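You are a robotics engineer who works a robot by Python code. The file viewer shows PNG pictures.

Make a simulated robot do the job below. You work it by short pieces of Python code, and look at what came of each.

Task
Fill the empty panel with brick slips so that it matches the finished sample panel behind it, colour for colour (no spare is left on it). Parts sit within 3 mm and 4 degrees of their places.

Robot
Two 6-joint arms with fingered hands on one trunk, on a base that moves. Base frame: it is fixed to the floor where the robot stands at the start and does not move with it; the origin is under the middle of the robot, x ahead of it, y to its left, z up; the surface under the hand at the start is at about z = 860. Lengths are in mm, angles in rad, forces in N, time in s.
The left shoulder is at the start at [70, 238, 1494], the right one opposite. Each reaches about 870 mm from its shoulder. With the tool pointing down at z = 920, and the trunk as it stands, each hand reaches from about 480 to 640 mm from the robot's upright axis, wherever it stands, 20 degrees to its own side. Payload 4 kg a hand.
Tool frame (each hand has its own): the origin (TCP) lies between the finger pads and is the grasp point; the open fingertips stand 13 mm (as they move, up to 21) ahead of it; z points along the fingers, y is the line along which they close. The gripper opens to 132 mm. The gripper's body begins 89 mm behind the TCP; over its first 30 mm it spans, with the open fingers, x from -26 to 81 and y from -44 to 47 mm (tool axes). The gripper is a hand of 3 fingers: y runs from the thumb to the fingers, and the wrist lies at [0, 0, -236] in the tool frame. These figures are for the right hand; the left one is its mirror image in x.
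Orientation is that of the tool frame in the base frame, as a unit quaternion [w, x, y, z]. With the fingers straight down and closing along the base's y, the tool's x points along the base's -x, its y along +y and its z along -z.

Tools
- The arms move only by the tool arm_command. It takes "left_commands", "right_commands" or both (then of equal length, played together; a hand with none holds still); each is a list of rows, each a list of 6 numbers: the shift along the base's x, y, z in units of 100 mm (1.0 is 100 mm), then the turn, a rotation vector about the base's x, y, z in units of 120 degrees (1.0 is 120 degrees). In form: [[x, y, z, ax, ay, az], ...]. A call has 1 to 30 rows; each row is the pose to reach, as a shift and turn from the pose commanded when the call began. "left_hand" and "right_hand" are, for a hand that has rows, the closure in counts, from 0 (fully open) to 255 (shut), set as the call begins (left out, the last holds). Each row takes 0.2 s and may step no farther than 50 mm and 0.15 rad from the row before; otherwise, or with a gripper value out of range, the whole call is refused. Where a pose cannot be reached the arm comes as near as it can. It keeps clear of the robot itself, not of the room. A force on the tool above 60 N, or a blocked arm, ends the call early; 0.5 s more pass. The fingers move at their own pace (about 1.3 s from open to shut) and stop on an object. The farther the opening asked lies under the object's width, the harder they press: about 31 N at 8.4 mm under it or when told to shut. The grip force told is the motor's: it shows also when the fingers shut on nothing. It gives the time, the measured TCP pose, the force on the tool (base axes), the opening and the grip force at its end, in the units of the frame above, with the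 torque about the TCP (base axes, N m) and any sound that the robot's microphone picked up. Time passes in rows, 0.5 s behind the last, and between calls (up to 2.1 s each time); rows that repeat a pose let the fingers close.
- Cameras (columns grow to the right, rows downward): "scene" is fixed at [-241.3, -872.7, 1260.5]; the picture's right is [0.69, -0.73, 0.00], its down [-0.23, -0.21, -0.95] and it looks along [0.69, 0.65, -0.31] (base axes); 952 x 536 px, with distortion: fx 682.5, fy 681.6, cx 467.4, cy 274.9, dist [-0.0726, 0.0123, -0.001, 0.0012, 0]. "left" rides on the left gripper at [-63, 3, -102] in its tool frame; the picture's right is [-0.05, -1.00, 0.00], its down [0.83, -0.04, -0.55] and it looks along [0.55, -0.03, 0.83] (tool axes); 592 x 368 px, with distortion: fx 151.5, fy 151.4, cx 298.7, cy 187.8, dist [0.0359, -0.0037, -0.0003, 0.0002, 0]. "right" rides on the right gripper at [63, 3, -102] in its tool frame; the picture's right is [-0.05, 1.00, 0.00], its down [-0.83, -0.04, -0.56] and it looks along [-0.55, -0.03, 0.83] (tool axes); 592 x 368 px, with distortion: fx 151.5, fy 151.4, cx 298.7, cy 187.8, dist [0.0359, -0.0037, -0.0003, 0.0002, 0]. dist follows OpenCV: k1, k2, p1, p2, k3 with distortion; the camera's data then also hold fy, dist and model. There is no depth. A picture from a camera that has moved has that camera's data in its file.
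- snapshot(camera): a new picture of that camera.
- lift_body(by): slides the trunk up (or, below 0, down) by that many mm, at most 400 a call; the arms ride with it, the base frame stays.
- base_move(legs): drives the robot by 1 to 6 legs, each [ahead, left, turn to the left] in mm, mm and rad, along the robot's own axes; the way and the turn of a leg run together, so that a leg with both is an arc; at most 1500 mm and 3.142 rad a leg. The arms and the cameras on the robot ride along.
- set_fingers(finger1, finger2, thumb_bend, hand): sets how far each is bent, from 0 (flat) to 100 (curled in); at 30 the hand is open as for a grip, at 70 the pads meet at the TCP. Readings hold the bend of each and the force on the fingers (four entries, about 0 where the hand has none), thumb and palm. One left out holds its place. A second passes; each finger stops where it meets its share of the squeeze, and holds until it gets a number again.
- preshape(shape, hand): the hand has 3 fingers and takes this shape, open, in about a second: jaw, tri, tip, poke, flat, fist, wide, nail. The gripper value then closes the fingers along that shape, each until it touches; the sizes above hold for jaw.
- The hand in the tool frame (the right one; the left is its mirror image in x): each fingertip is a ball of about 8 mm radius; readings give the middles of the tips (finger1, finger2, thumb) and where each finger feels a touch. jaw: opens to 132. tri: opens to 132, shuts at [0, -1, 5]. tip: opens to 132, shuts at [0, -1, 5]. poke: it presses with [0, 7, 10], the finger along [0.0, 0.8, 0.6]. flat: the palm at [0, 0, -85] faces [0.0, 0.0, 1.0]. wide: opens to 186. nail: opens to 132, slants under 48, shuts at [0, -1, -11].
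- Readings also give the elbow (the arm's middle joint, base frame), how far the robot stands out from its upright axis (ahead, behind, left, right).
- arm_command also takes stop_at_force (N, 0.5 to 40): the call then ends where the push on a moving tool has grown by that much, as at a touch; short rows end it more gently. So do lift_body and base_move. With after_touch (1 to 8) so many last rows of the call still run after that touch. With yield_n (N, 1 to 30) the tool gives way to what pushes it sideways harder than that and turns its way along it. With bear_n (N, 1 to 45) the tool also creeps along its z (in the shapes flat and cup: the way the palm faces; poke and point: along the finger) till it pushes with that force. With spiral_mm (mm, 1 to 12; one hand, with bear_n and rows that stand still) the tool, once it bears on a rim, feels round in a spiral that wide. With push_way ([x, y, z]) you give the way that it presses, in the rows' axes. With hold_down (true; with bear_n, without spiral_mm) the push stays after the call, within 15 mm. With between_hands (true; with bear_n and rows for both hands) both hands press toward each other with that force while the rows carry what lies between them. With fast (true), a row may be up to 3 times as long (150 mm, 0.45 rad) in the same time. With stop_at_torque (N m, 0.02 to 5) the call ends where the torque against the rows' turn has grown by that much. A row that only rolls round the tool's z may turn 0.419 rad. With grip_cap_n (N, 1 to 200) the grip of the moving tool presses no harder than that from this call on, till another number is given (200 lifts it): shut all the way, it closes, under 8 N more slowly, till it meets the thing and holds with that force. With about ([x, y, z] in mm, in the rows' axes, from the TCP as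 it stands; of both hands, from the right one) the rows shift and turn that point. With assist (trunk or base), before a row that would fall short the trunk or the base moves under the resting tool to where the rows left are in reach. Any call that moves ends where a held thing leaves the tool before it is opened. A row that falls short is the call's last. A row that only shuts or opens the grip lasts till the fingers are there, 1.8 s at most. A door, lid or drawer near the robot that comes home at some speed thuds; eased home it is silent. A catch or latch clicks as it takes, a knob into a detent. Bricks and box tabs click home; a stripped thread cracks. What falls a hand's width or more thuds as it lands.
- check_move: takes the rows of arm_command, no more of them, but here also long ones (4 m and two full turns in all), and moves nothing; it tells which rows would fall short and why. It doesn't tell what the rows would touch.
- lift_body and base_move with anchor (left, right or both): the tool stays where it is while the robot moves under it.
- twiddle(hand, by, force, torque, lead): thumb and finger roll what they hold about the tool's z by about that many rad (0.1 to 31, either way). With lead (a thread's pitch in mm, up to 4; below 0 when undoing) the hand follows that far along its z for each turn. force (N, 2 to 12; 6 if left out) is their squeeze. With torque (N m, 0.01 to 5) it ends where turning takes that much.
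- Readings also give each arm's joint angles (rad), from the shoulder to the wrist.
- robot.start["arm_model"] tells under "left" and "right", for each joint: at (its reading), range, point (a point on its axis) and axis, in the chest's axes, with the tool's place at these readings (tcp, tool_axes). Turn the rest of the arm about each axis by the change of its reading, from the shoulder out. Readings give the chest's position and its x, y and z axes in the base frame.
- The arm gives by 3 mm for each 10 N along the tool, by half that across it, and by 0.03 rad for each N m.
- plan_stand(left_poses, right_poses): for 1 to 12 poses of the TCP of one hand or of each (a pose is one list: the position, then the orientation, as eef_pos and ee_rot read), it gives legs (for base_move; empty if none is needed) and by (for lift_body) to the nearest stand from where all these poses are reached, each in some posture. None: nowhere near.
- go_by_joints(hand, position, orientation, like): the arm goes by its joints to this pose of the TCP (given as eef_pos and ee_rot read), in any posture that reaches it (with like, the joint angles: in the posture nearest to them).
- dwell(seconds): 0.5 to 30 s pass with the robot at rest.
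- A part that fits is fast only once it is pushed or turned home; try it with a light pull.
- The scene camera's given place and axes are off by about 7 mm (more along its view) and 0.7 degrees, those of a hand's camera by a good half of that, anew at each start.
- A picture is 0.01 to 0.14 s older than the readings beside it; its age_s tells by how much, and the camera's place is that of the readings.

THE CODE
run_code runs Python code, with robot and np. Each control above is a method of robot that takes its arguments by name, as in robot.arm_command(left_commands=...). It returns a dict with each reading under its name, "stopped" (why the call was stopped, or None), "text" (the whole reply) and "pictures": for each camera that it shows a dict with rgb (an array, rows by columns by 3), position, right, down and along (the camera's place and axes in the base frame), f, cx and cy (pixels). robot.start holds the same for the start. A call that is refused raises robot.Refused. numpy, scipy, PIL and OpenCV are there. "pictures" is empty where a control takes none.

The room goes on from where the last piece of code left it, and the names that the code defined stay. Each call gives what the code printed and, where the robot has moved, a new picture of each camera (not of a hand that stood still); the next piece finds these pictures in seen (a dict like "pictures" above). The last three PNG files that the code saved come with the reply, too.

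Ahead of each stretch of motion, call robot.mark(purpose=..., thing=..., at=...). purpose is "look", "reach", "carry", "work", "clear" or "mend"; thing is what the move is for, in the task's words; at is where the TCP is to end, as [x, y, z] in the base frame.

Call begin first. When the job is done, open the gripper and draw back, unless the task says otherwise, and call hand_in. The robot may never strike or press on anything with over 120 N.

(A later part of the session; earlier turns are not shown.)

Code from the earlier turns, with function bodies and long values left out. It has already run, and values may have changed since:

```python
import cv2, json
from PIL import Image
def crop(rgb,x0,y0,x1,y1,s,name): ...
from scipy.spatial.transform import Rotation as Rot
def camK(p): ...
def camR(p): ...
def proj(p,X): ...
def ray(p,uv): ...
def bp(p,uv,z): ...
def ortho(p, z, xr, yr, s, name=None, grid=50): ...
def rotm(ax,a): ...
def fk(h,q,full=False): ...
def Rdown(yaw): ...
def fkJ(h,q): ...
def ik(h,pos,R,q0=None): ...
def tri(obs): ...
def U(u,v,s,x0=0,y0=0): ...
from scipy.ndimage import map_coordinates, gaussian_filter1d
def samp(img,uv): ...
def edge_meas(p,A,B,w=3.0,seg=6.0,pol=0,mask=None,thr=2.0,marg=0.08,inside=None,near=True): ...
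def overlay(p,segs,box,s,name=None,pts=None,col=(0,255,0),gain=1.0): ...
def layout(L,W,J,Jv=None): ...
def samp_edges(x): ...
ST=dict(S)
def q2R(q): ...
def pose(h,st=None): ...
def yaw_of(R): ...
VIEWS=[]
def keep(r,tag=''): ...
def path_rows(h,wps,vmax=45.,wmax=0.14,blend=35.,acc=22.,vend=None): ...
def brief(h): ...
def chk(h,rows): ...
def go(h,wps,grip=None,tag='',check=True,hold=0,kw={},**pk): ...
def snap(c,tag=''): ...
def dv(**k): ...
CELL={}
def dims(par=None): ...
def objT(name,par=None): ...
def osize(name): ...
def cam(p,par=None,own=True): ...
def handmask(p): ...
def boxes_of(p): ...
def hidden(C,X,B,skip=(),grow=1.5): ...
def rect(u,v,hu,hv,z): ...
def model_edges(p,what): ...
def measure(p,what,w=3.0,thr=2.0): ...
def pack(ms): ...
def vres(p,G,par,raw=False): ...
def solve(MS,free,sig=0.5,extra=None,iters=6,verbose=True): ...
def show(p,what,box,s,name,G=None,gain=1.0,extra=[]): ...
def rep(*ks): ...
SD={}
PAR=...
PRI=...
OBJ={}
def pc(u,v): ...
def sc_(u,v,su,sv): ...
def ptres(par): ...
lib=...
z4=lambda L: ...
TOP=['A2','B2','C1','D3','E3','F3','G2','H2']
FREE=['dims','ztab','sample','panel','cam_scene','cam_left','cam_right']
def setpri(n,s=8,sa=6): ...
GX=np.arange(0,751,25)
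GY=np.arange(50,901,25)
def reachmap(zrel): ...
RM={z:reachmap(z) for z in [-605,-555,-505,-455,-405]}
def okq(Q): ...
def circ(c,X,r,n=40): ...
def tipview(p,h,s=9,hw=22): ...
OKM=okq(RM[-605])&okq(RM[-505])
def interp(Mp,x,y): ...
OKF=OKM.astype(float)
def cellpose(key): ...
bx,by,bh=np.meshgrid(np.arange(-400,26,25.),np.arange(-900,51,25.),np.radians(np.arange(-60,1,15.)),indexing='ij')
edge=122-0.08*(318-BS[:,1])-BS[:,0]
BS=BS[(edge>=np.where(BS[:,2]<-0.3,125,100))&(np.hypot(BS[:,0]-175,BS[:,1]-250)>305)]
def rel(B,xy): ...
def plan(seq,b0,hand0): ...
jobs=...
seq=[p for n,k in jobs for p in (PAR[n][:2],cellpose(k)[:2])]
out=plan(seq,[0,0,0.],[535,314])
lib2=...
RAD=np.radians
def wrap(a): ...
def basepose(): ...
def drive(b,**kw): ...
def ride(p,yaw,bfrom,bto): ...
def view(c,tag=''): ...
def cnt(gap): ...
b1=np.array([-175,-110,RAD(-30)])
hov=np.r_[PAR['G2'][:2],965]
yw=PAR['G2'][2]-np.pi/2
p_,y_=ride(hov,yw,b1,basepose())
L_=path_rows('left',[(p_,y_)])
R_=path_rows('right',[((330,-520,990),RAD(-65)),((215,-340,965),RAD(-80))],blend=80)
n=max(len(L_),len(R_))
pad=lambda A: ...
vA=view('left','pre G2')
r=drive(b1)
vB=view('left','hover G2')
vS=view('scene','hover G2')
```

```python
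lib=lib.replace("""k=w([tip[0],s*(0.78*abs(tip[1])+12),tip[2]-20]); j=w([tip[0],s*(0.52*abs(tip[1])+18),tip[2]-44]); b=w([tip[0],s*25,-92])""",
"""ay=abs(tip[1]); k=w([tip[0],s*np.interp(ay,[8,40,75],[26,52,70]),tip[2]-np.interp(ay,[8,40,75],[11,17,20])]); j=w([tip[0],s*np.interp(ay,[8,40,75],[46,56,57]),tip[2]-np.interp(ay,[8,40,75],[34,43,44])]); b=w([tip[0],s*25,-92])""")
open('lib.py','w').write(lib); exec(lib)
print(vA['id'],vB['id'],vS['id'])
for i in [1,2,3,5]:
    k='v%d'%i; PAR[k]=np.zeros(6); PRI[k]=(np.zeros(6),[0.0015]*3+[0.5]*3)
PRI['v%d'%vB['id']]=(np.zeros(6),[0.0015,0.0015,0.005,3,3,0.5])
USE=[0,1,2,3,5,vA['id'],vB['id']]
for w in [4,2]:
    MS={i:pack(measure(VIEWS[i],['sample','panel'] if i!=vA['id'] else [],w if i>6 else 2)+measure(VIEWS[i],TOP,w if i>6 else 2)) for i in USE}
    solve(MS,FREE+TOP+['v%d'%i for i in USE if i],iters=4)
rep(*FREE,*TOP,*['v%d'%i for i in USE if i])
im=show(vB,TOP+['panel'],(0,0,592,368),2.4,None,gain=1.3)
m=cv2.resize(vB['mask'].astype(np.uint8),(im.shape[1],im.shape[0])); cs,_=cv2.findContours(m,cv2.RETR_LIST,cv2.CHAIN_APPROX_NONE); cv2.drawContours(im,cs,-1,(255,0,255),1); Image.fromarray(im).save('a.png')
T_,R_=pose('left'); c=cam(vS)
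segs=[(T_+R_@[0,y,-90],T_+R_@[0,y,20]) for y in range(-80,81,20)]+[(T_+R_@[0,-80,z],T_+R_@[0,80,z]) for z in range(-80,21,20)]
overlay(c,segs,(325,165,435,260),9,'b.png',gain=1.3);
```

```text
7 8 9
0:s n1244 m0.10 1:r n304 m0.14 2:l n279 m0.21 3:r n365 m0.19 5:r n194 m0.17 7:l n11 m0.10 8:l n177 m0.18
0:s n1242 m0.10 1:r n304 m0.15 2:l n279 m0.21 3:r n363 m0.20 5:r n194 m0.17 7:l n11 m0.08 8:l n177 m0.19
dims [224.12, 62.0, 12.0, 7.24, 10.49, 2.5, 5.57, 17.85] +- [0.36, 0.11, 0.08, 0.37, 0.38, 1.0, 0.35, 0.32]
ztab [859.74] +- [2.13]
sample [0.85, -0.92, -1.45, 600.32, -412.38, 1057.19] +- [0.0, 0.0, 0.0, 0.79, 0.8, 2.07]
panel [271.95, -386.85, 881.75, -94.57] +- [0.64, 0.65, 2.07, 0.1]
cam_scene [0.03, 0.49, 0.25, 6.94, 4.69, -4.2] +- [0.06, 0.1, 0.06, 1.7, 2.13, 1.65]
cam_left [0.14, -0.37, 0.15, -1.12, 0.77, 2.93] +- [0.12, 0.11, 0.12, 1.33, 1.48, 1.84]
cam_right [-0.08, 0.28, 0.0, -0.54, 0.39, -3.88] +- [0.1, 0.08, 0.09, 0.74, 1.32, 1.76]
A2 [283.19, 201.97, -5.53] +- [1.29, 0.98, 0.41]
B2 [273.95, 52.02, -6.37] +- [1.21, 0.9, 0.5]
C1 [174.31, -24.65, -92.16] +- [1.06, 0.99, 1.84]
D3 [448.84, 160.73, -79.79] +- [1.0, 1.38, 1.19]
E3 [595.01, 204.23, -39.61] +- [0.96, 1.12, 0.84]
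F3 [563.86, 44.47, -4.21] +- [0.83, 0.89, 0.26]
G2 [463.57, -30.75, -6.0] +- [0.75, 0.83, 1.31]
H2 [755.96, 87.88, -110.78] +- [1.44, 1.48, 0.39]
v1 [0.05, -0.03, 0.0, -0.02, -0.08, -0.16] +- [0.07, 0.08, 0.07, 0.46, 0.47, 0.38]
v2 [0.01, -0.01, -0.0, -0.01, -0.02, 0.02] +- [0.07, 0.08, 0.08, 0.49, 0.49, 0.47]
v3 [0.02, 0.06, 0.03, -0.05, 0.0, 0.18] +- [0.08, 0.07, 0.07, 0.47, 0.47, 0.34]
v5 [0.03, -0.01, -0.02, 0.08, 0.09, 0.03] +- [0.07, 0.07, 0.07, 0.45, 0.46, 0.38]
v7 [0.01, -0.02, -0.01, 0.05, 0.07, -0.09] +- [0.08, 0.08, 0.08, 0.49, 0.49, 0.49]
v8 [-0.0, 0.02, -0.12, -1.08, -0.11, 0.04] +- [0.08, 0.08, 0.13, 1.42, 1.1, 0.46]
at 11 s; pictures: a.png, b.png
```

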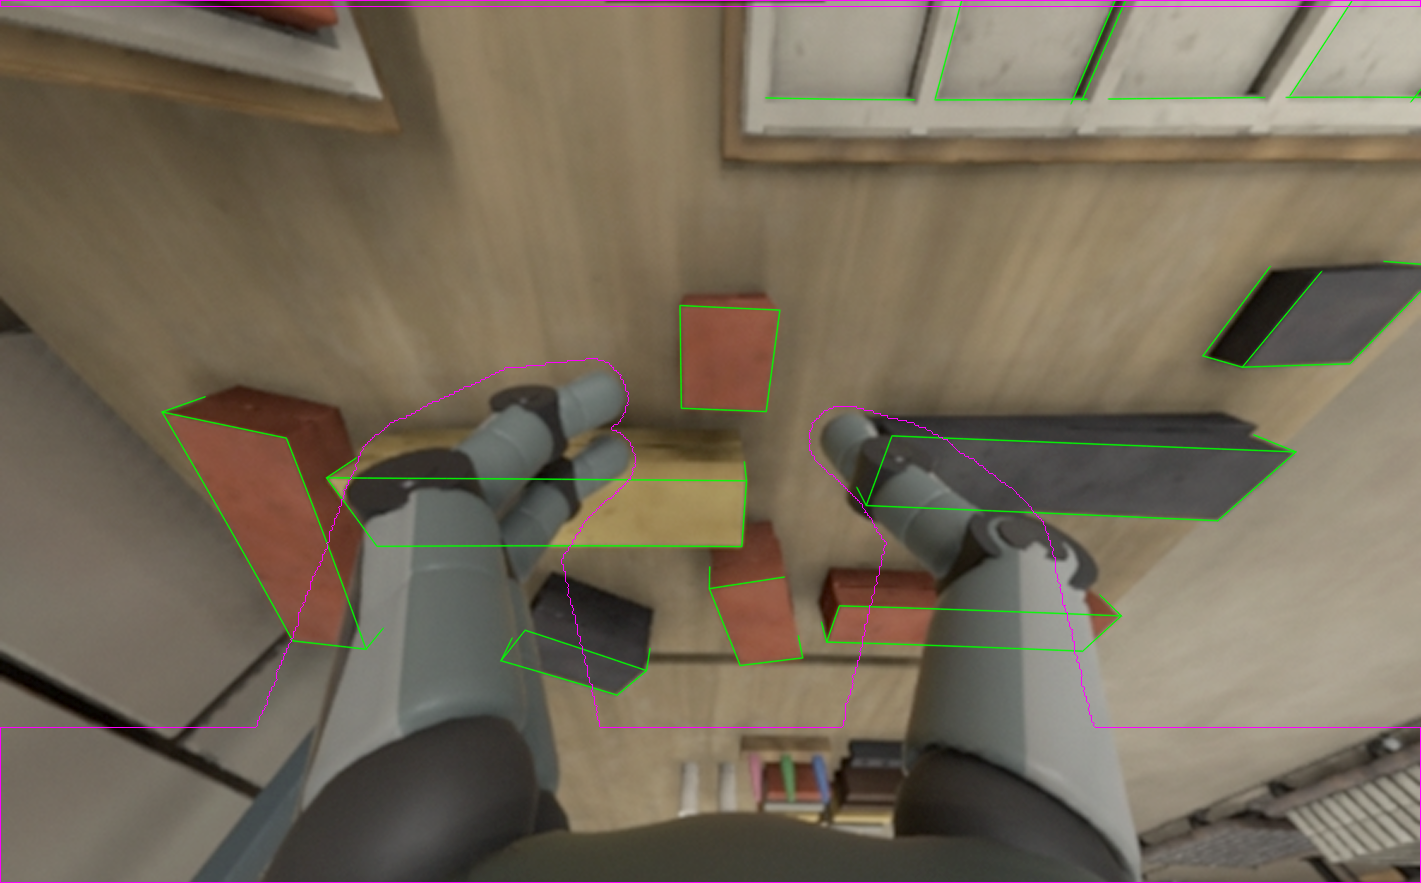

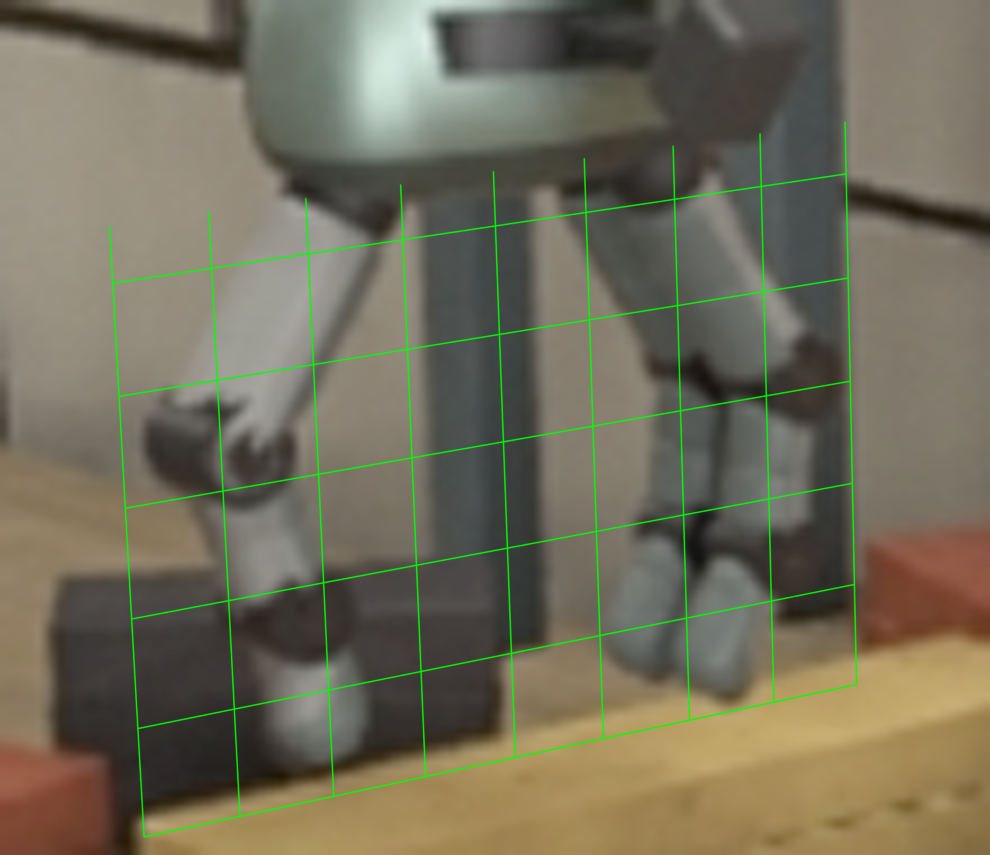

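```python
lib=lib.replace("""    o=OBJ[name]; d=dims(par); T=d[8]
""","""    o=OBJ[name]; d=dims(par); T=d[8]
    if len(x)==6: return rotm([0,0,1],x[2])@Rot.from_rotvec([x[4],x[5],0]).as_matrix(),np.array([x[0],x[1],x[3]])
""")
open('lib.py','w').write(lib); exec(lib)
PRI['dims']=(np.array([224,62,12,8.,9.5,2.5,5,18.]),[.05,.02,.05,2,2,1,1.5,.05])
solve(MS,FREE+TOP+['v%d'%i for i in USE if i],iters=3); rep('dims','ztab','panel','cam_left','G2')
lib3=r'''
def locate(v,n,others=(),w=(4,2)):
    """slip n in the reading frame of view v (the view's own offset held at 0)"""
    k='v%d'%v['id']; PAR[k]=np.zeros(6); setpri(n,6,5)
    for w_ in w:
        G=pack(measure(v,[n],w_)); solve({v['id']:G},[n],iters=3,verbose=False,sig=0.3)
    r=vres(v,G,PAR,True); print('locate',n,len(r),'mean res',np.abs(r).mean().round(2)); rep(n); return G
def correct(h,p,R):
    p0,R0=pose(h); return np.r_[(np.array(p)-p0)/100,Rot.from_matrix(R@R0.T).as_rotvec()/RAD(120)]
def grip(h,p,R,c=255):
    row=correct(h,p,R); big=np.linalg.norm(row[:3])>0.008 or np.linalg.norm(row[3:])*120>0.6
    rows=[row.tolist()]*4 if big else [[0]*6]
    keep(robot.arm_command(**{h+'_commands':rows,h+'_hand':c})); brief(h); print(ST[h+'_fingertips'],ST[h+'_finger forces'])
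'''
exec(lib3); open('lib3.py','w').write(lib3)
G=locate(vB,'G2'); R_,t_=objT('G2'); tgt=t_+[0,0,0.3]; yw=PAR['G2'][2]-np.pi/2
robot.mark(purpose='reach',thing='red quarter brick slip',at=tgt.round().tolist())
go('left',[(tgt+[0,0,35],yw),(tgt,yw)],vend=8,blend=15); print(tgt)
vC=view('left','at G2')
grip('left',tgt,Rdown(yw)); print(ST['text'])
```

```text
0:s n1242 m0.10 1:r n304 m0.15 2:l n279 m0.21 3:r n363 m0.20 5:r n194 m0.16 7:l n11 m0.09 8:l n177 m0.19
dims [224.0, 62.0, 12.0, 7.11, 10.6, 2.5, 5.68, 18.0] +- [0.05, 0.02, 0.04, 0.37, 0.38, 1.0, 0.35, 0.05]
ztab [859.52] +- [2.05]
panel [271.89, -386.77, 881.92, -94.58] +- [0.62, 0.6, 2.05, 0.1]
cam_left [0.14, -0.38, 0.15, -0.84, 0.89, 2.87] +- [0.12, 0.11, 0.12, 1.17, 1.46, 1.83]
G2 [463.47, -30.79, -5.97] +- [0.72, 0.77, 1.31]
locate G2 15 mean res 0.08
G2 [464.25, -30.45, -5.7] +- [0.26, 0.33, 0.99]
left t=12.6 pos [459.7 -31.5 899.2] yaw -95.84 tilt [-0.09 -0.08] F [-0.5, -0.6, -0.4] T [-0.02, -0.05, 0.01] gap 63.7 grip 0.0 base [-172.4, -106.9, -0.528] stopped None
[464.2535665  -30.44864421 895.81354849]
left t=13.8 pos [464.6 -30.  894.5] yaw -95.84 tilt [-0.09 -0.08] F [0.5, 0.3, 0.8] T [0.02, 0.02, -0.03] gap 40.7 grip 26.5 base [-172.4, -106.9, -0.528] stopped None
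[[-11.7, 29.0, 4.9], [12.2, 27.6, 4.9], [0.1, -29.5, 3.9]] [0.8, 1.8, 0.1, 0.1, 2.3, 0.1]
t: 13.8
left_eef_pos: [464.6, -30.0, 894.5]
left_ee_rot: [0.001, 0.742, 0.67, 0.0]
left_force: [0.5, 0.3, 0.8]
left_mean force: [0.28, -0.2, 0.28]
left_torque: [0.02, 0.02, -0.03]
left_finger_gap: 40.7
left_grasp_force: 26.5
left_shape: jaw
left_bend: [57.0, 58.0, 58.0]
left_finger forces: [0.8, 1.8, 0.1, 0.1, 2.3, 0.1]
left_fingertips: [[-11.7, 29.0, 4.9], [12.2, 27.6, 4.9], [0.1, -29.5, 3.9]]
left_touch: [[-11.6, 22.7, 5.1], [10.4, 20.8, 5.1], [0.2, -21.6, 4.1]]
left_joint angles: [0.377, 0.295, 0.0, 0.979, 0.279, -1.374, 0.258]
left_elbow: [173.6, 72.1, 1223.2]
right_eef_pos: [-157.5, -510.9, 964.1]
right_ee_rot: [-0.001, 0.82, 0.572, -0.004]
right_force: [1.0, -0.9, -0.1]
right_mean force: [-0.05, 0.08, -0.03]
right_torque: [-0.02, 0.03, 0.01]
right_finger_gap: 132.1
right_grasp_force: 0.2
right_shape: jaw
right_bend: [30.0, 30.0, 30.0]
right_finger forces: [0.0, 0.0, 0.1, 0.1, 0.1, 0.0]
right_fingertips: [[11.9, 74.5, 5.6], [-11.7, 74.4, 4.6], [-0.2, -75.1, 3.4]]
right_joint angles: [-0.717, 0.681, 0.0, 2.194, 0.499, -1.384, 0.208]
right_elbow: [-457.1, -451.0, 1287.5]
left joints allow a turn about the tool's z of: [3.142, -2.618]
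trunk travel left (down, up): [-940.0, 0.0]
robot x, y, heading: [-172.4, -106.9, -0.528]
stands out: [580.0, 268.0, 435.0, 516.0]
chest position: [-171.3, -109.0, 1494.0]
chest axes: [[0.8643, -0.5029, -0.0014], [0.503, 0.8643, 0.0001], [0.0012, -0.0008, 1.0]]
at 14 s; pictures: scene, right, left
```

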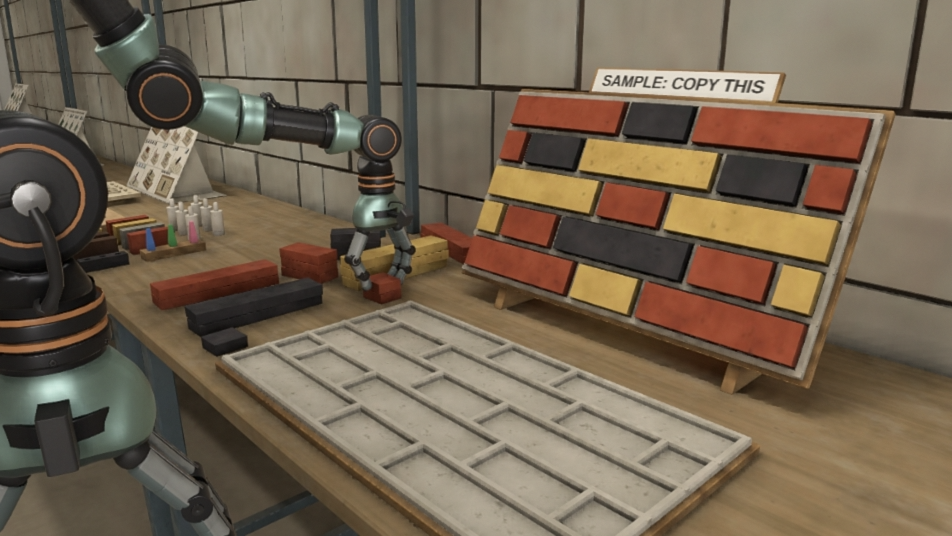

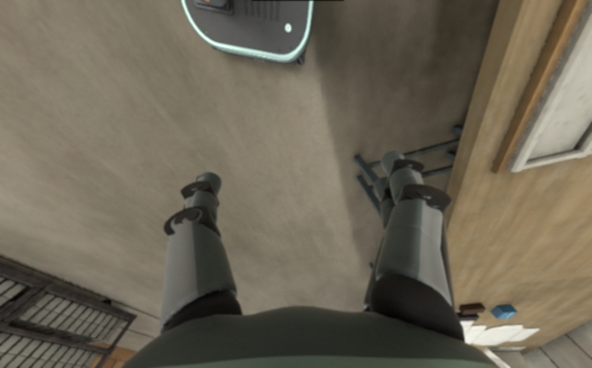

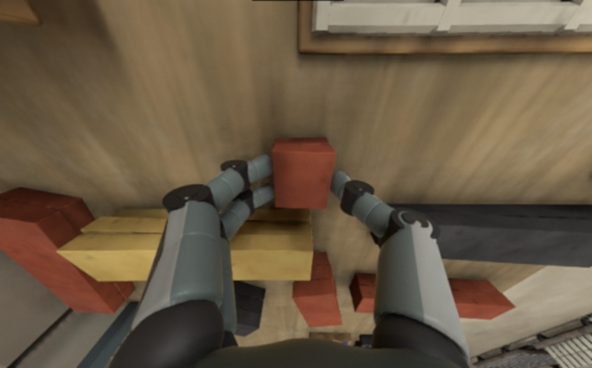

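```python
def mount(h):
    Rs=[];ts=[]
    for v in VIEWS[:7]:
        if v['cam']==h:
            T,R=pose(h,v['st']); Rs.append(camR(v)@R); ts.append((v['position']-T)@R)
    return Rot.from_matrix(Rs).mean().as_matrix(),np.mean(ts,0)
MNT={h:mount(h) for h in['left','right']}; print(MNT)
def tool_of(v):
    Rm,tm=MNT[v['cam']]; R=camR(v).T@Rm; return v['position']-R@tm,R
for v in VIEWS:
    if v['cam']=='left':
        T,R=tool_of(v); print(v['id'],v['tag'],T.round(1),pose('left',v['st'])[0],np.degrees(Rot.from_matrix(R@pose('left',v['st'])[1].T).as_rotvec()).round(2))
vD=view('left','gripped G2'); print(tool_of(vD)[0])
cp=cellpose((3,0)); yw=cp[2]-np.pi/2; hov=np.r_[cp[:2],926]
p0,_=pose('left')
robot.mark(purpose='carry',thing='red quarter brick slip',at=[round(cp[0]),round(cp[1]),895])
go('left',[(p0+[0,0,45],None),(hov+[0,0,14],yw),(hov,yw)],blend=25,vend=10); print(hov,np.degrees(yw),ST['left_finger forces'],ST['left_fingertips'])
OBJ['G2']['on']='hand'; OBJ['G2']['under']=None
vH=view('left','over (3,0)')
```

```text
{'left': (array([[-0.05027447, -0.99873306, -0.00218003],
       [ 0.83128504, -0.04063538, -0.55435904],
       [ 0.55356811, -0.02968233,  0.83227478]]), array([ -62.80655558,    3.47451238, -100.21893204])), 'right': (array([[-0.05125537,  0.99868557,  0.00015368],
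       [-0.83092346, -0.04255997, -0.55475656],
       [-0.55402083, -0.02856195,  0.8320127 ]]), array([  63.04492934,    2.79663497, -101.7272272 ]))}
2 start [ 535.2  314.9 1092.6] [ 535.2  314.9 1092.6] [-0.  0.  0.]
7 pre G2 [511.4 387.2 969.4] [510.8 387.7 968. ] [ 0.03 -0.07  0.11]
8 hover G2 [467.  -31.1 966.4] [468.5 -30.7 965.9] [ 0.09 -0.04  0.01]
10 at G2 [459.4 -32.  899.7] [459.7 -31.5 899.2] [ 0.04 -0.23  0.08]
[465.01076868 -30.32898781 896.39751382]
left t=17.1 pos [ 354.2 -142.   926. ] yaw 175.53 tilt [-0.11  0.  ] F [-0.4, 0.0, -0.5] T [-0.01, -0.03, -0.02] gap 39.7 grip 30.9 base [-172.4, -106.9, -0.528] stopped None
[ 353.79267987 -140.51726346  926.        ] -184.57583295306398 [14.7, 14.8, 0.0, 0.0, 29.4, 0.1] [[-12.5, 28.7, 4.7], [12.2, 27.6, 4.9], [-0.4, -26.9, 3.4]]
at 17 s; pictures: scene, left
```

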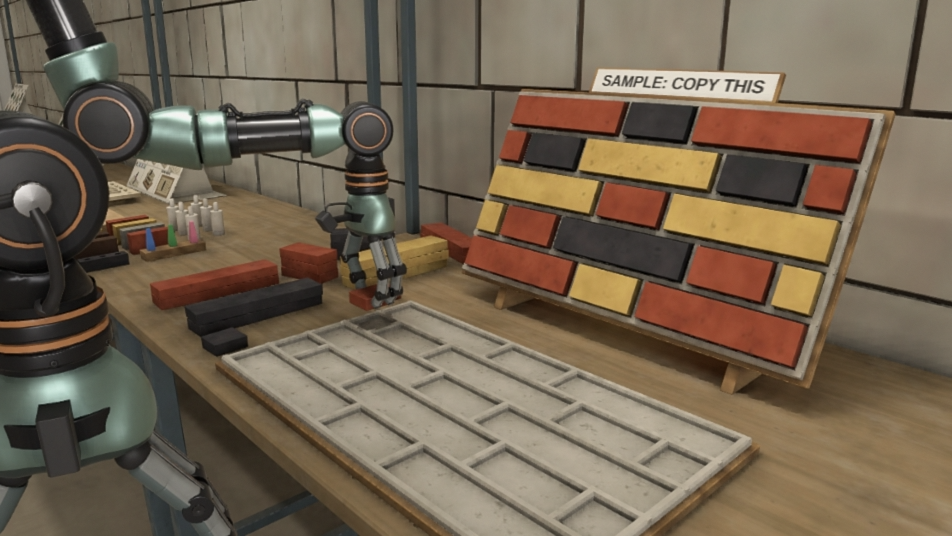

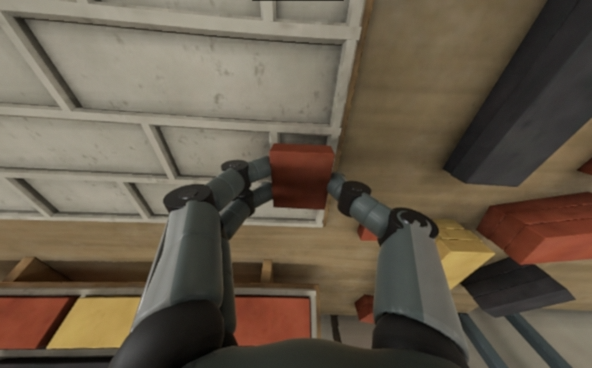

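```python
lib=lib.replace("if lat/Cl[2]>0.2: E.append((name,Q[i],Q[j],ins,1,0.7,'cr'))","if lat/Cl[2]>0.2: E.append((name,Q[i],Q[j],ins,0 if o['on']=='hand' else 1,0.4 if o['on']=='hand' else 0.7,'cr'))")
lib=lib.replace("if vis[i] and o['on']=='table' and o['n']==1 and (Cl-Q[i]@d)@ns[i]/Cl[2]>0.2:\n                    E.append((name,Qb[i],Qb[j],ins,pol,0.4,'bot'))",
 "if vis[i] and ((o['on']=='table' and o['n']==1) or o['on']=='hand') and (Cl-Q[i]@d)@ns[i]/Cl[2]>0.2:\n                    E.append((name,Qb[i],Qb[j],ins,pol,0.9 if o['on']=='hand' else 0.4,'bot'))")
lib=lib.replace("if o['on']!='table' and o['c']=='k': pol=0","if o['on']!='table' and o['c']=='k': pol=-1")
open('lib.py','w').write(lib); exec(lib)
MNT['left']=(MNT['left'][0],np.array([-63.,2.9,-101.7]))
lib4=r'''
HV=[]
def inhand(v,n,along,w=(6,3,2)):
    """fit held slip and panel in one picture; returns slip pose in the tool frame and panel shift"""
    k='v%d'%v['id']; PAR[k]=np.zeros(6); T,R=tool_of(v); OBJ[n]['on']='hand'
    yw=yaw_of(R)+(np.pi/2 if along else 0)
    PAR[n]=np.r_[T[:2],yw,T[2]+0.3,0,0]; PRI[n]=(PAR[n].copy(),[3,3,0.03,2,0.015,0.03])
    v['held']=None
    for w_ in w:
        G=pack(measure(v,[n],w_)); solve({v['id']:G},[n],iters=3,verbose=False,sig=0.3)
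    r=vres(v,G,PAR,True); Rs,ts=objT(n); s=osize(n)
    Rh,th=R.T@Rs,(ts-T)@R
    print('held',n,len(r),'res',np.abs(r).mean().round(2),'top centre in tool',th.round(2),'yaw',np.degrees(wrap(PAR[n][2]-yw)).round(2),'tilt',np.degrees(PAR[n][4:]).round(2),'sd',SD[n][[0,1,3]].round(2),np.degrees(SD[n][[2,4,5]]).round(2))
    v['held']=(Rs,ts,np.array([-s[0]/2,-s[1]/2,-s[2]])-[2,2,0],np.array([s[0]/2,s[1]/2,0])+[2,2,0])
    return Rh,th,G
def panel_in(v,more=(),w=(4,2)):
    k='v%d'%v['id']; PRI[k]=(np.zeros(6),[0.002,0.002,0.006,3,3,1.5])
    for w_ in w:
        G=pack(measure(v,['panel','sample']+list(more),w_)); solve({v['id']:G},[k],iters=3,verbose=False)
    r=vres(v,G,PAR,True); print('panel',len(r),'med',np.median(np.abs(r)).round(2),end=' '); rep(k); return G
def true_tool(v):
    T,R=tool_of(v); c0=cam(v,own=False); c=PAR['v%d'%v['id']]; dR=Rot.from_rotvec(c[:3]).as_matrix()
    return c0['position']+c[3:]+dR@(T-c0['position']),dR@R
def offset(v,Rh,th,key):
    T,R=true_tool(v); ts=T+R@th; Rs=R@Rh; cp=cellpose(key); ys=np.arctan2(Rs[1,0],Rs[0,0])
    dy=(cp[2]-ys+np.pi/2)%np.pi-np.pi/2; d=cp[:2]-ts[:2]+Rs[:2,2]*12
    tilt=np.cross(Rs[:,2],[0,0,1.])
    print('to go: xy',d.round(2),'yaw',np.degrees(dy).round(2),'tilt',np.degrees(tilt[:2]).round(2),'slip top z',ts[2].round(1))
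    return d,dy,tilt,ts
def boxsegs(R,t,s):
    Q=[R@np.array([a*s[0]/2,b*s[1]/2,0])+t for a,b in [(-1,-1),(1,-1),(1,1),(-1,1)]]; return [(Q[i],Q[(i+1)%4]) for i in range(4)]
'''
exec(lib4); open('lib4.py','w').write(lib4)
Rh,th,Gh=inhand(vH,'G2',True)
i1=show(vH,['G2'],(230,110,380,230),5,None,Gh,gain=1.3)
Gp=panel_in(vH); offset(vH,Rh,th,(3,0))
i2=show(vH,['panel'],(0,0,400,240),2.5,None,Gp); Image.fromarray(np.hstack([i1,i2])).save('a.png')
```

```text
held G2 18 res 0.22 top centre in tool [ 1.04 -0.02  0.12] yaw -0.08 tilt [0.19 0.25] sd [0.42 0.52 0.81] [0.97 0.73 1.52]
panel 319 med 0.18 v12 [0.04, -0.01, -0.05, -0.51, -1.53, -1.02] +- [0.07, 0.08, 0.07, 0.31, 0.45, 0.36]
to go: xy [0.39 3.03] yaw -0.01 tilt [-0.27  0.22] slip top z 924.3
at 17 s; pictures: a.png
```

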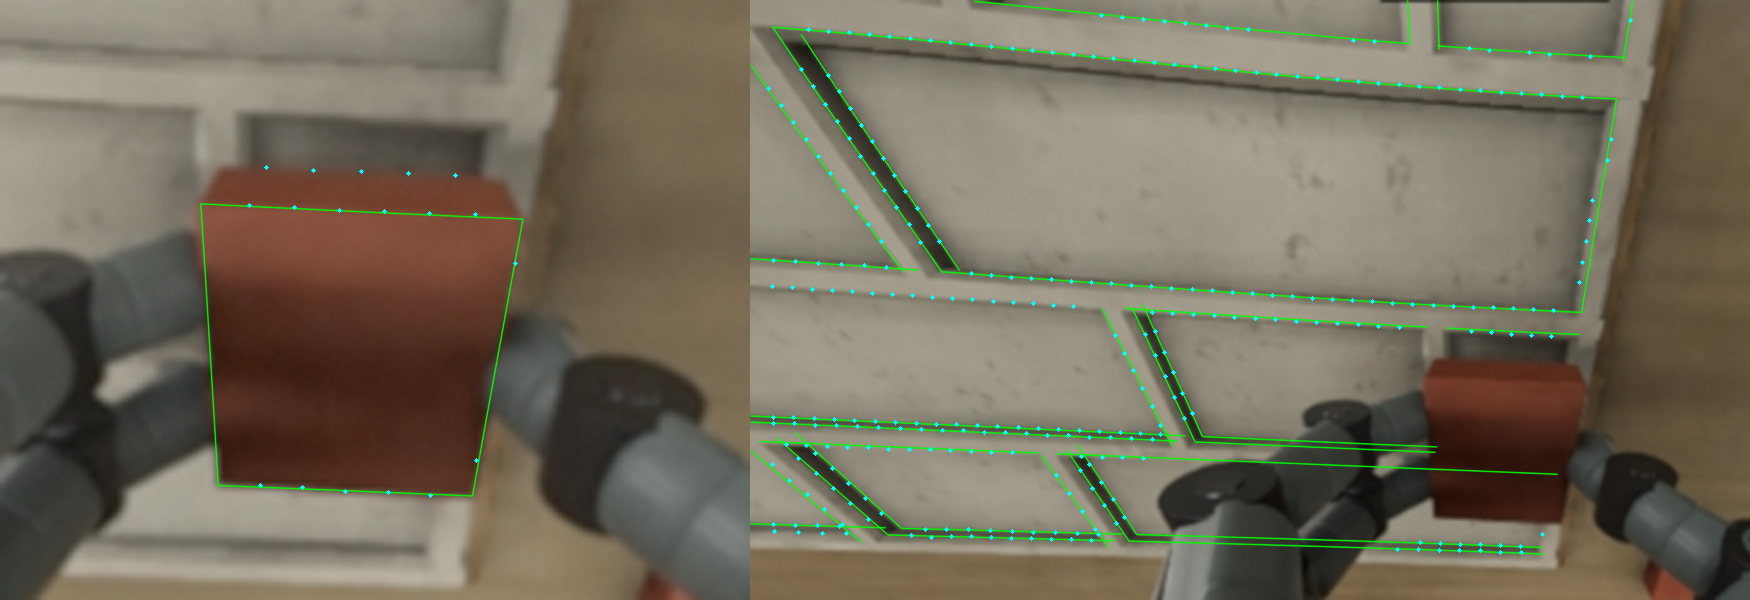

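```python
lib=lib.replace("""                    else:
                        th=np.arctan2(-lat,up)""","""                    elif RIB=='roof':
                        o_=np.zeros((3,len(DN))) if -lat/up<d[6]/d[7] else np.outer(n,dv(e=-1))+np.outer([0,0,1],dv(ez=1))
                        E.append((name,Qs[i]+o_,Qs[j]+o_,ins+o_,-1,0.45,'tp' if o_.any() else 'sb'))
                    else:
                        th=np.arctan2(-lat,up)""")
lib=lib.replace("mask=p['mask'],inside","mask=(None if name in OBJ and OBJ[name]['on']=='hand' and (OBJ[name]['c']!='k') else p['mask']),inside")
open('lib.py','w').write(lib); exec(lib)
import copy
TOP0=[t for t in TOP if t!='G2']
USE=[0,1,2,3,5,8,10,12]
PRI['v12']=(np.zeros(6),[0.0015]*3+[.7]*3); PRI['v10']=(np.zeros(6),[0.0015]*3+[.7]*3); PRI['v8']=(np.zeros(6),[0.0015]*3+[.7]*3)
for v in VIEWS: v['objs']=[n for n in v['objs'] if n!='G2']
P_save=copy.deepcopy(PAR); RES={}
for RIB in ['round','roof']:
    PAR=copy.deepcopy(P_save)
    if RIB=='roof': PAR['dims'][3:7]=[8.5,9,4,4]
    PRI['dims']=(np.array([224,62,12,8.5,9.,4,4,18.]),[.05,.02,.05,2,2,1.5,1.5,.05])
    for w in [2.5,2]:
        MS={i:pack(measure(VIEWS[i],['sample','panel'],w)+measure(VIEWS[i],TOP0,2)) for i in USE}
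        solve(MS,FREE+TOP0+['v%d'%i for i in USE if i],iters=3)
    rep('dims','ztab','panel','cam_left','v8','v10','v12'); RES[RIB]=(copy.deepcopy(PAR),MS)
    for i in [0,3,8,12]:
        G={'panel':MS[i]['panel']}; r=vres(VIEWS[i],G,PAR,True); kd=np.array(G['panel'][4])
        print(i,{k:(int((kd==k).sum()),float(np.median(r[kd==k]).round(2))) for k in set(kd.tolist())})
```

```text
0:s n1234 m0.10 1:r n296 m0.15 2:l n269 m0.19 3:r n362 m0.20 5:r n193 m0.16 8:l n161 m0.26 10:l n122 m0.17 12:l n377 m0.17
0:s n1237 m0.10 1:r n295 m0.15 2:l n269 m0.19 3:r n365 m0.20 5:r n194 m0.16 8:l n161 m0.26 10:l n123 m0.16 12:l n395 m0.17
dims [224.0, 62.0, 12.0, 7.04, 10.61, 4.0, 5.68, 18.0] +- [0.05, 0.02, 0.04, 0.22, 0.31, 1.5, 0.28, 0.05]
ztab [859.48] +- [2.04]
panel [271.9, -386.8, 882.15, -94.55] +- [0.56, 0.43, 2.04, 0.08]
cam_left [0.19, -0.35, 0.23, -1.43, 0.57, 3.02] +- [0.08, 0.07, 0.08, 0.56, 1.2, 1.73]
v8 [0.01, 0.01, -0.03, -0.48, 0.11, 0.37] +- [0.07, 0.06, 0.06, 0.52, 0.46, 0.43]
v10 [0.02, -0.01, -0.04, 0.13, 0.36, -0.52] +- [0.08, 0.06, 0.07, 0.54, 0.46, 0.42]
v12 [-0.01, 0.03, 0.03, -0.12, -0.48, 0.0] +- [0.06, 0.07, 0.06, 0.55, 0.57, 0.42]
0 {'fl': (248, 0.03), 'tp': (219, -0.06), 'sh': (250, -0.04)}
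3 {'fl': (25, -0.13), 'sh': (138, 0.2), 'tp': (85, 0.04)}
8 {'fl': (3, -1.47), 'tp': (35, -0.27), 'sh': (9, -1.38)}
12 {'fl': (64, -0.0), 'tp': (90, -0.54), 'sh': (147, 0.08)}
0:s n1228 m0.12 1:r n296 m0.15 2:l n263 m0.15 3:r n358 m0.31 5:r n193 m0.26 8:l n160 m0.20 10:l n122 m0.16 12:l n374 m0.32
0:s n1229 m0.10 1:r n295 m0.15 2:l n279 m0.17 3:r n372 m0.21 5:r n193 m0.18 8:l n156 m0.24 10:l n122 m0.18 12:l n391 m0.24
dims [223.99, 62.0, 12.0, 7.44, 9.15, 0.87, 4.13, 18.0] +- [0.05, 0.02, 0.04, 0.2, 0.6, 0.61, 0.58, 0.05]
ztab [859.39] +- [2.04]
panel [271.7, -387.1, 881.04, -94.51] +- [0.56, 0.44, 2.11, 0.09]
cam_left [0.15, -0.35, 0.22, -1.62, 0.36, 2.98] +- [0.08, 0.07, 0.09, 0.56, 1.21, 1.73]
v8 [0.02, 0.02, -0.01, -0.37, 0.07, 0.23] +- [0.08, 0.06, 0.07, 0.53, 0.47, 0.44]
v10 [0.03, -0.02, -0.03, 0.08, 0.52, -0.65] +- [0.08, 0.06, 0.07, 0.54, 0.46, 0.42]
v12 [-0.03, 0.05, 0.01, -0.17, -0.4, 0.18] +- [0.06, 0.07, 0.07, 0.55, 0.57, 0.43]
0 {'fl': (246, 0.06), 'tp': (216, -0.1), 'sh': (248, -0.07)}
3 {'fl': (35, -0.14), 'sh': (135, 0.24), 'sb': (49, -0.27), 'tp': (36, 0.12)}
8 {'fl': (2, -2.34), 'tp': (6, 2.13), 'sh': (6, 1.19), 'sb': (28, -0.21)}
12 {'fl': (63, 0.02), 'sh': (148, 0.15), 'sb': (46, -1.28), 'tp': (40, 0.2)}
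at 17 s; pictures: none, as the robot has not moved
```

```python
lib=lib.replace("o_=np.outer(n,dv(b=0.5*(np.cos(th)-1)))+np.outer([0,0,1],dv(ez=1,b=0.5*(np.sin(th)-1)))","o_=np.outer(n,dv(e=(np.cos(th)-1)))+np.outer([0,0,1],dv(ez=1,e=(np.sin(th)-1)))")
open('lib.py','w').write(lib); exec(lib)
RIB='round'; PAR=copy.deepcopy(RES['round'][0]); PAR['dims'][3:7]=[7.5,9,2.,4]
PRI['dims']=(np.array([224,62,12,8.,9.,2,4,18.]),[.05,.02,.05,2,2,1.5,1.5,.05])
for w in [2.5,2]:
    MS={i:pack(measure(VIEWS[i],['sample','panel'],w)+measure(VIEWS[i],TOP0,2)) for i in USE}
    solve(MS,FREE+TOP0+['v%d'%i for i in USE if i],iters=3)
rep('dims','ztab','panel','cam_left','v8','v10','v12')
for i in [0,3,8,12]:
    G={'panel':MS[i]['panel']}; r=vres(VIEWS[i],G,PAR,True); kd=np.array(G['panel'][4])
    print(i,{k:(int((kd==k).sum()),float(np.median(r[kd==k]).round(2))) for k in set(kd.tolist())})
Rh,th,Gh=inhand(vH,'G2',True); Gp=panel_in(vH); offset(vH,Rh,th,(3,0))
crop(vH['rgb'],230,0,390,160,7,'a.png')
```

```text
0:s n1236 m0.09 1:r n295 m0.15 2:l n270 m0.17 3:r n362 m0.21 5:r n193 m0.15 8:l n160 m0.21 10:l n122 m0.13 12:l n395 m0.18
0:s n1240 m0.09 1:r n295 m0.15 2:l n268 m0.17 3:r n366 m0.21 5:r n194 m0.15 8:l n158 m0.20 10:l n121 m0.15 12:l n397 m0.18
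dims [224.0, 62.0, 12.0, 6.86, 9.2, 0.6, 4.27, 18.0] +- [0.05, 0.02, 0.04, 0.23, 0.6, 1.07, 0.59, 0.05]
ztab [859.45] +- [2.04]
panel [271.79, -386.92, 880.68, -94.54] +- [0.56, 0.43, 2.12, 0.08]
cam_left [0.2, -0.35, 0.23, -1.49, 0.53, 2.88] +- [0.08, 0.07, 0.09, 0.56, 1.21, 1.73]
v8 [0.02, 0.01, -0.01, -0.29, 0.08, 0.28] +- [0.08, 0.06, 0.07, 0.53, 0.47, 0.44]
v10 [0.02, -0.0, -0.04, 0.12, 0.26, -0.48] +- [0.08, 0.06, 0.07, 0.53, 0.46, 0.43]
v12 [-0.02, 0.05, 0.03, -0.1, -0.3, 0.03] +- [0.06, 0.07, 0.06, 0.55, 0.57, 0.42]
0 {'fl': (248, 0.04), 'tp': (222, -0.07), 'sh': (250, -0.03)}
3 {'fl': (26, -0.09), 'sh': (138, 0.16), 'tp': (85, 0.15)}
8 {'fl': (1, -1.77), 'tp': (35, -0.13), 'sh': (8, 0.97)}
12 {'fl': (64, -0.02), 'tp': (90, -0.34), 'sh': (149, 0.01)}
held G2 28 res 0.3 top centre in tool [0.55 0.76 0.08] yaw -0.28 tilt [0.04 0.2 ] sd [0.35 0.24 0.61] [0.8  0.69 1.48]
panel 300 med 0.19 v12 [0.01, 0.01, 0.03, -0.23, -0.67, -0.05] +- [0.07, 0.08, 0.07, 0.32, 0.48, 0.37]
to go: xy [0.46 2.79] yaw 0.15 tilt [-0.2   0.05] slip top z 925.2
at 17 s; pictures: a.png
```

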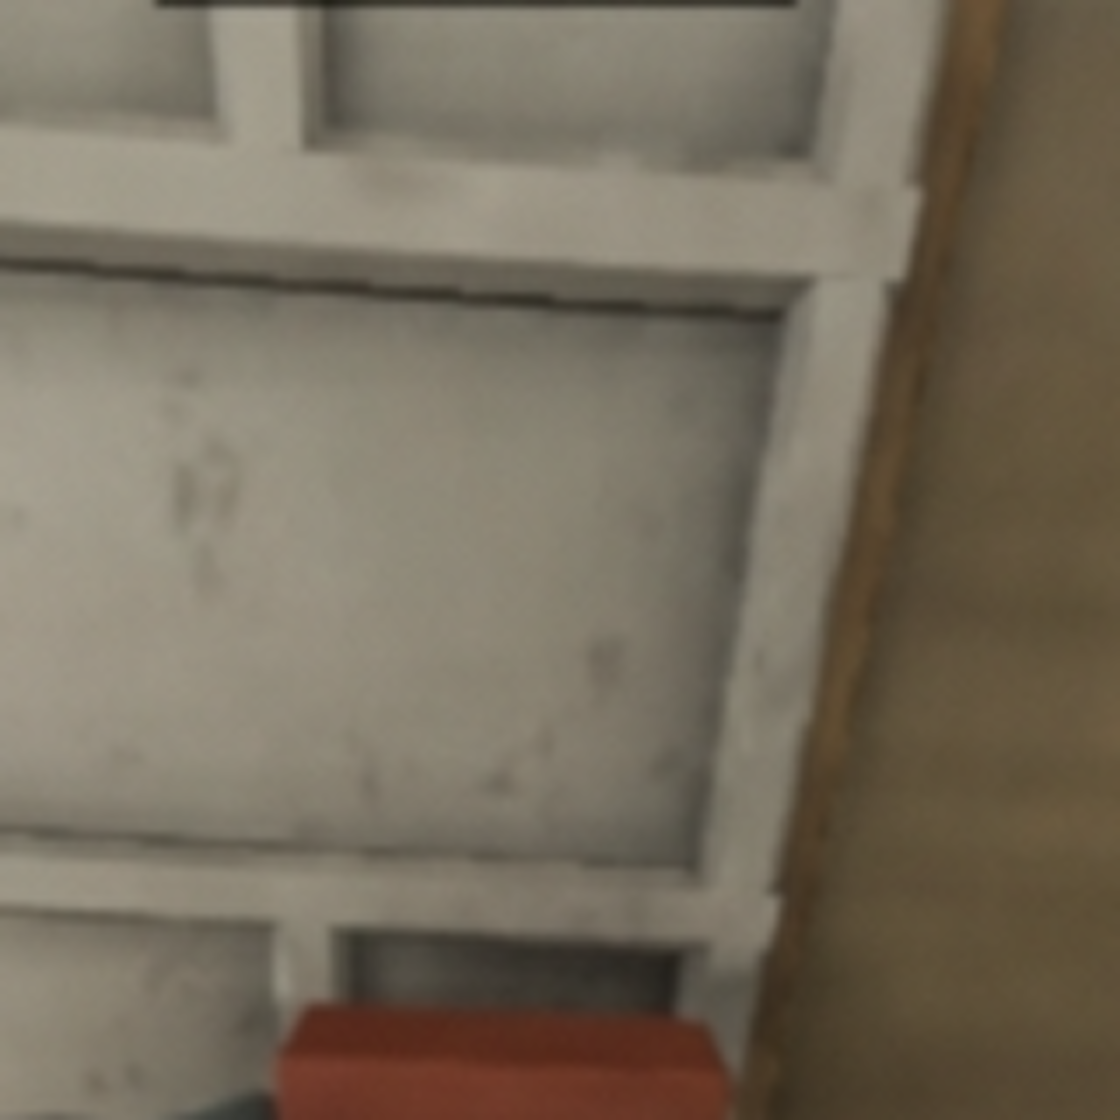

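```python
lib5=r'''
def nudge(h,d,dz,dyaw=0,tilt=(0,0),step=8,lead=True,**kw):
    """relative move: side correction first, blending into the descent"""
    n=max(2,int(np.ceil(abs(dz)/step))+(1 if lead and np.hypot(*d)>0.8 else 0)); rows=[]
    for i in range(1,n+1):
        f=min(1,i/max(1,min(2,n-1))); g=i/n if not(lead and np.hypot(*d)>0.8) else max(0,(i-0.7)/(n-0.7))
        rows.append([d[0]*f/100,d[1]*f/100,dz*g/100,tilt[0]*f/RAD(120),tilt[1]*f/RAD(120),dyaw*f/RAD(120)])
    keep(robot.arm_command(**{h+'_commands':np.array(rows).tolist()},**kw)); brief(h)
'''
exec(lib5)
d,dy,tl,ts=offset(vH,Rh,th,(3,0))
nudge('left',d,905-ts[2],dy)
vH2=view('left','low (3,0)'); Rh,th,Gh=inhand(vH2,'G2',True); Gp=panel_in(vH2); d,dy,tl,ts=offset(vH2,Rh,th,(3,0))
if np.hypot(*d)<2.5:
    nudge('left',d,892-ts[2],dy,step=3,stop_at_force=4); print(ST['text'][:400]); print(ST['left_finger forces'],ST['left_touch'])
    vH3=view('left','in (3,0)'); Rh,th,Gh=inhand(vH3,'G2',True); Gp=panel_in(vH3); d,dy,tl,ts=offset(vH3,Rh,th,(3,0))
    crop(vH3['rgb'],200,90,410,260,5,'a.png')
```

```text
to go: xy [0.46 2.79] yaw 0.15 tilt [-0.2   0.05] slip top z 925.2
left t=18.4 pos [ 354.4 -136.3  905.1] yaw 175.53 tilt [-0.23  0.01] F [-0.4, 1.1, -1.3] T [-0.02, 0.01, -0.02] gap 39.7 grip 31.5 base [-172.4, -106.9, -0.528] stopped None
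held G2 28 res 0.29 top centre in tool [ 0.38  0.82 -0.25] yaw -0.21 tilt [0.05 0.31] sd [0.33 0.22 0.61] [0.72 0.69 1.47]
panel 254 med 0.25 v13 [-0.02, 0.0, -0.1, -0.59, 0.17, 0.12] +- [0.09, 0.1, 0.09, 0.31, 0.52, 0.37]
to go: xy [-0.19 -1.52] yaw 0.06 tilt [-0.28  0.07] slip top z 905.8
left t=20.4 pos [ 354.  -141.1  894.1] yaw 175.53 tilt [-0.23  0.01] F [0.4, 1.2, -1.3] T [0.0, 0.0, 0.01] gap 39.8 grip 31.0 base [-172.4, -106.9, -0.528] stopped stopped in row 6 (left hand): the force on the tool changed by as much as was asked; the commanded pose now lies on the row's line, as far along as the tool got
t: 20.4
left_eef_pos: [354.0, -141.1, 894.1]
left_ee_rot: [0.002, 0.999, -0.039, 0.0]
left_force: [0.4, 1.2, -1.3]
left_torque: [0.0, 0.0, 0.01]
left_finger_gap: 39.8
left_grasp_force: 31.0
left_shape: jaw
left_bend: [58.0, 58.0, 58.0]
left_finger forces: [15.0, 16.0, 0.1, 0.0, 30.9, 0.0]
left_fingertips: [[-12.5, 28.7, 4.7], [12.2, 27.6, 4.9], [-0.4, -26.9, 3.4]]
left_touch: [[-12.2, 23.4, 4.5], 
[15.0, 16.0, 0.1, 0.0, 30.9, 0.0] [[-12.2, 23.4, 4.5], [10.7, 23.5, 4.4], [0.5, -21.0, 2.9]]
held G2 28 res 0.39 top centre in tool [ 0.5   0.46 -0.4 ] yaw -0.12 tilt [0.15 0.37] sd [0.38 0.22 0.6 ] [0.72 0.72 1.46]
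panel 233 med 0.37 v14 [-0.05, -0.01, -0.15, -0.05, 0.86, -0.07] +- [0.09, 0.1, 0.09, 0.28, 0.43, 0.32]
to go: xy [-0.65  0.7 ] yaw 0.09 tilt [-0.31  0.18] slip top z 894.4
at 20 s; pictures: scene, left, a.png
```

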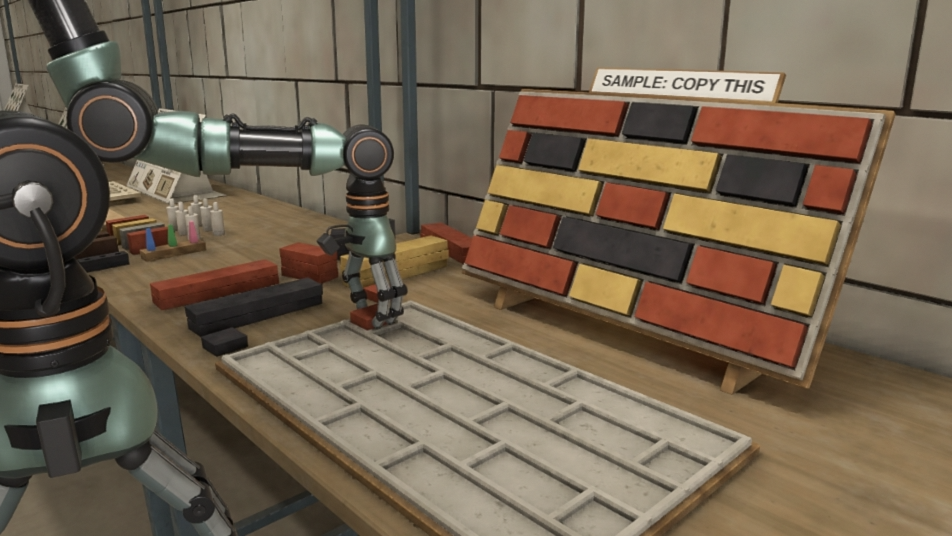

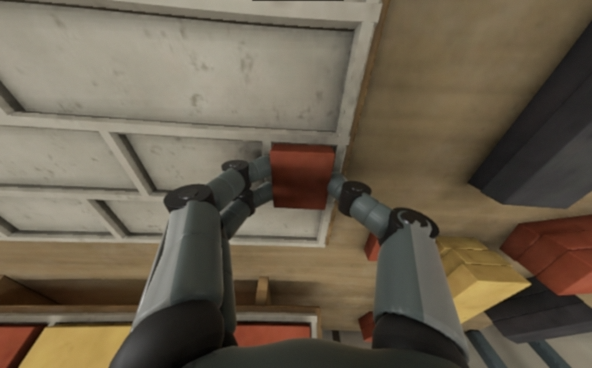

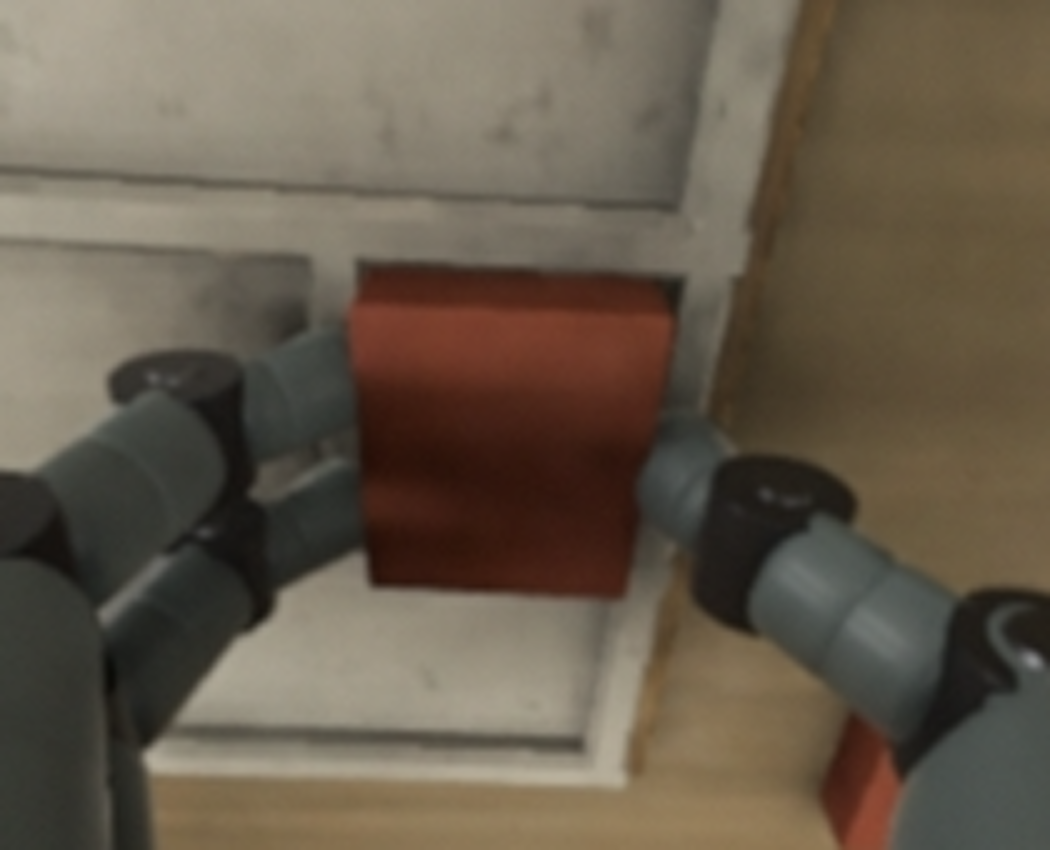

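```python
lib6=r'''
def placed(n,key):
    OBJ[n].update(on='panel',cell=key,under=None); PAR[n]=cellpose(key); setpri(n,3,3)
def release(h,gap,up=0.5):
    keep(robot.arm_command(**{h+'_commands':[[0,0,0,0,0,0]],h+'_hand':cnt(gap)})); brief(h)
def check_placed(vs,names,w=(3,2)):
    for n in names:
        PAR[n]=cellpose(OBJ[n]['cell']); setpri(n,3,3)
        for w_ in w:
            M={v['id']:pack(measure(v,[n],w_)) for v in vs if n in v['objs']}; solve(M,[n],iters=3,verbose=False,sig=0.3)
        r=np.concatenate([vres(VIEWS[i],M[i],PAR,True) for i in M]); cp=cellpose(OBJ[n]['cell']); e=(PAR[n][:2]-cp[:2])@rotm([0,0,1],cp[2])[:2,:2]
        print('placed',n,OBJ[n]['cell'],'n',len(r),'res',np.abs(r).mean().round(2) if len(r) else None,'off along/across',e.round(1),'yaw',np.degrees(PAR[n][2]-cp[2]).round(1),'sd',SD[n][:2].round(1))
'''
exec(lib6)
p0,_=pose('left'); yw=PAR['G1'][2]-np.pi/2; hov=np.r_[PAR['G1'][:2],935]
robot.mark(purpose='clear',thing='red quarter brick slip',at=(p0+[0,0,40]).round().tolist())
release('left',62); placed('G2',(3,0))
robot.mark(purpose='reach',thing='second red quarter brick slip',at=[round(hov[0]),round(hov[1]),878])
go('left',[(p0+[0,0,48],None),(hov+[0,0,8],yw),(hov,yw)],blend=25,vend=10)
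v=view('left','hover G1'); vs=view('scene','hover G1')
check_placed([vs],['G2']); G=locate(v,'G1')
i1=show(v,['G1'],(230,70,380,190),5,None,G,gain=1.3); i2=show(vs,['G2','G1'],(340,270,440,350),7.5,None); Image.fromarray(np.hstack([i1,i2])).save('a.png')
```

```text
left t=21.7 pos [ 354.5 -140.3  893.3] yaw 175.53 tilt [-0.23  0.01] F [0.2, -0.1, 0.2] T [0.01, 0.02, -0.01] gap 62.1 grip 0.1 base [-172.4, -106.9, -0.528] stopped None
left t=24.8 pos [464.2 -27.5 935.5] yaw -95.59 tilt [0.1 0.4] F [0.4, 0.4, -0.4] T [-0.04, 0.03, 0.0] gap 62.1 grip 0.1 base [-172.4, -106.9, -0.528] stopped None
placed G2 (3, 0) n 9 res 0.08 off along/across [-0.3  0.2] yaw 0.2 sd [1. 1.]
<string>:7: RuntimeWarning: Mean of empty slice.
numpy/_core/_methods.py:144: RuntimeWarning: invalid value encountered in scalar divide
  ret = ret.dtype.type(ret / rcount)
locate G1 0 mean res nan
G1 [464.16, -31.03, -5.88] +- [6.0, 6.0, 5.0]
at 25 s; pictures: scene, left, a.png
```

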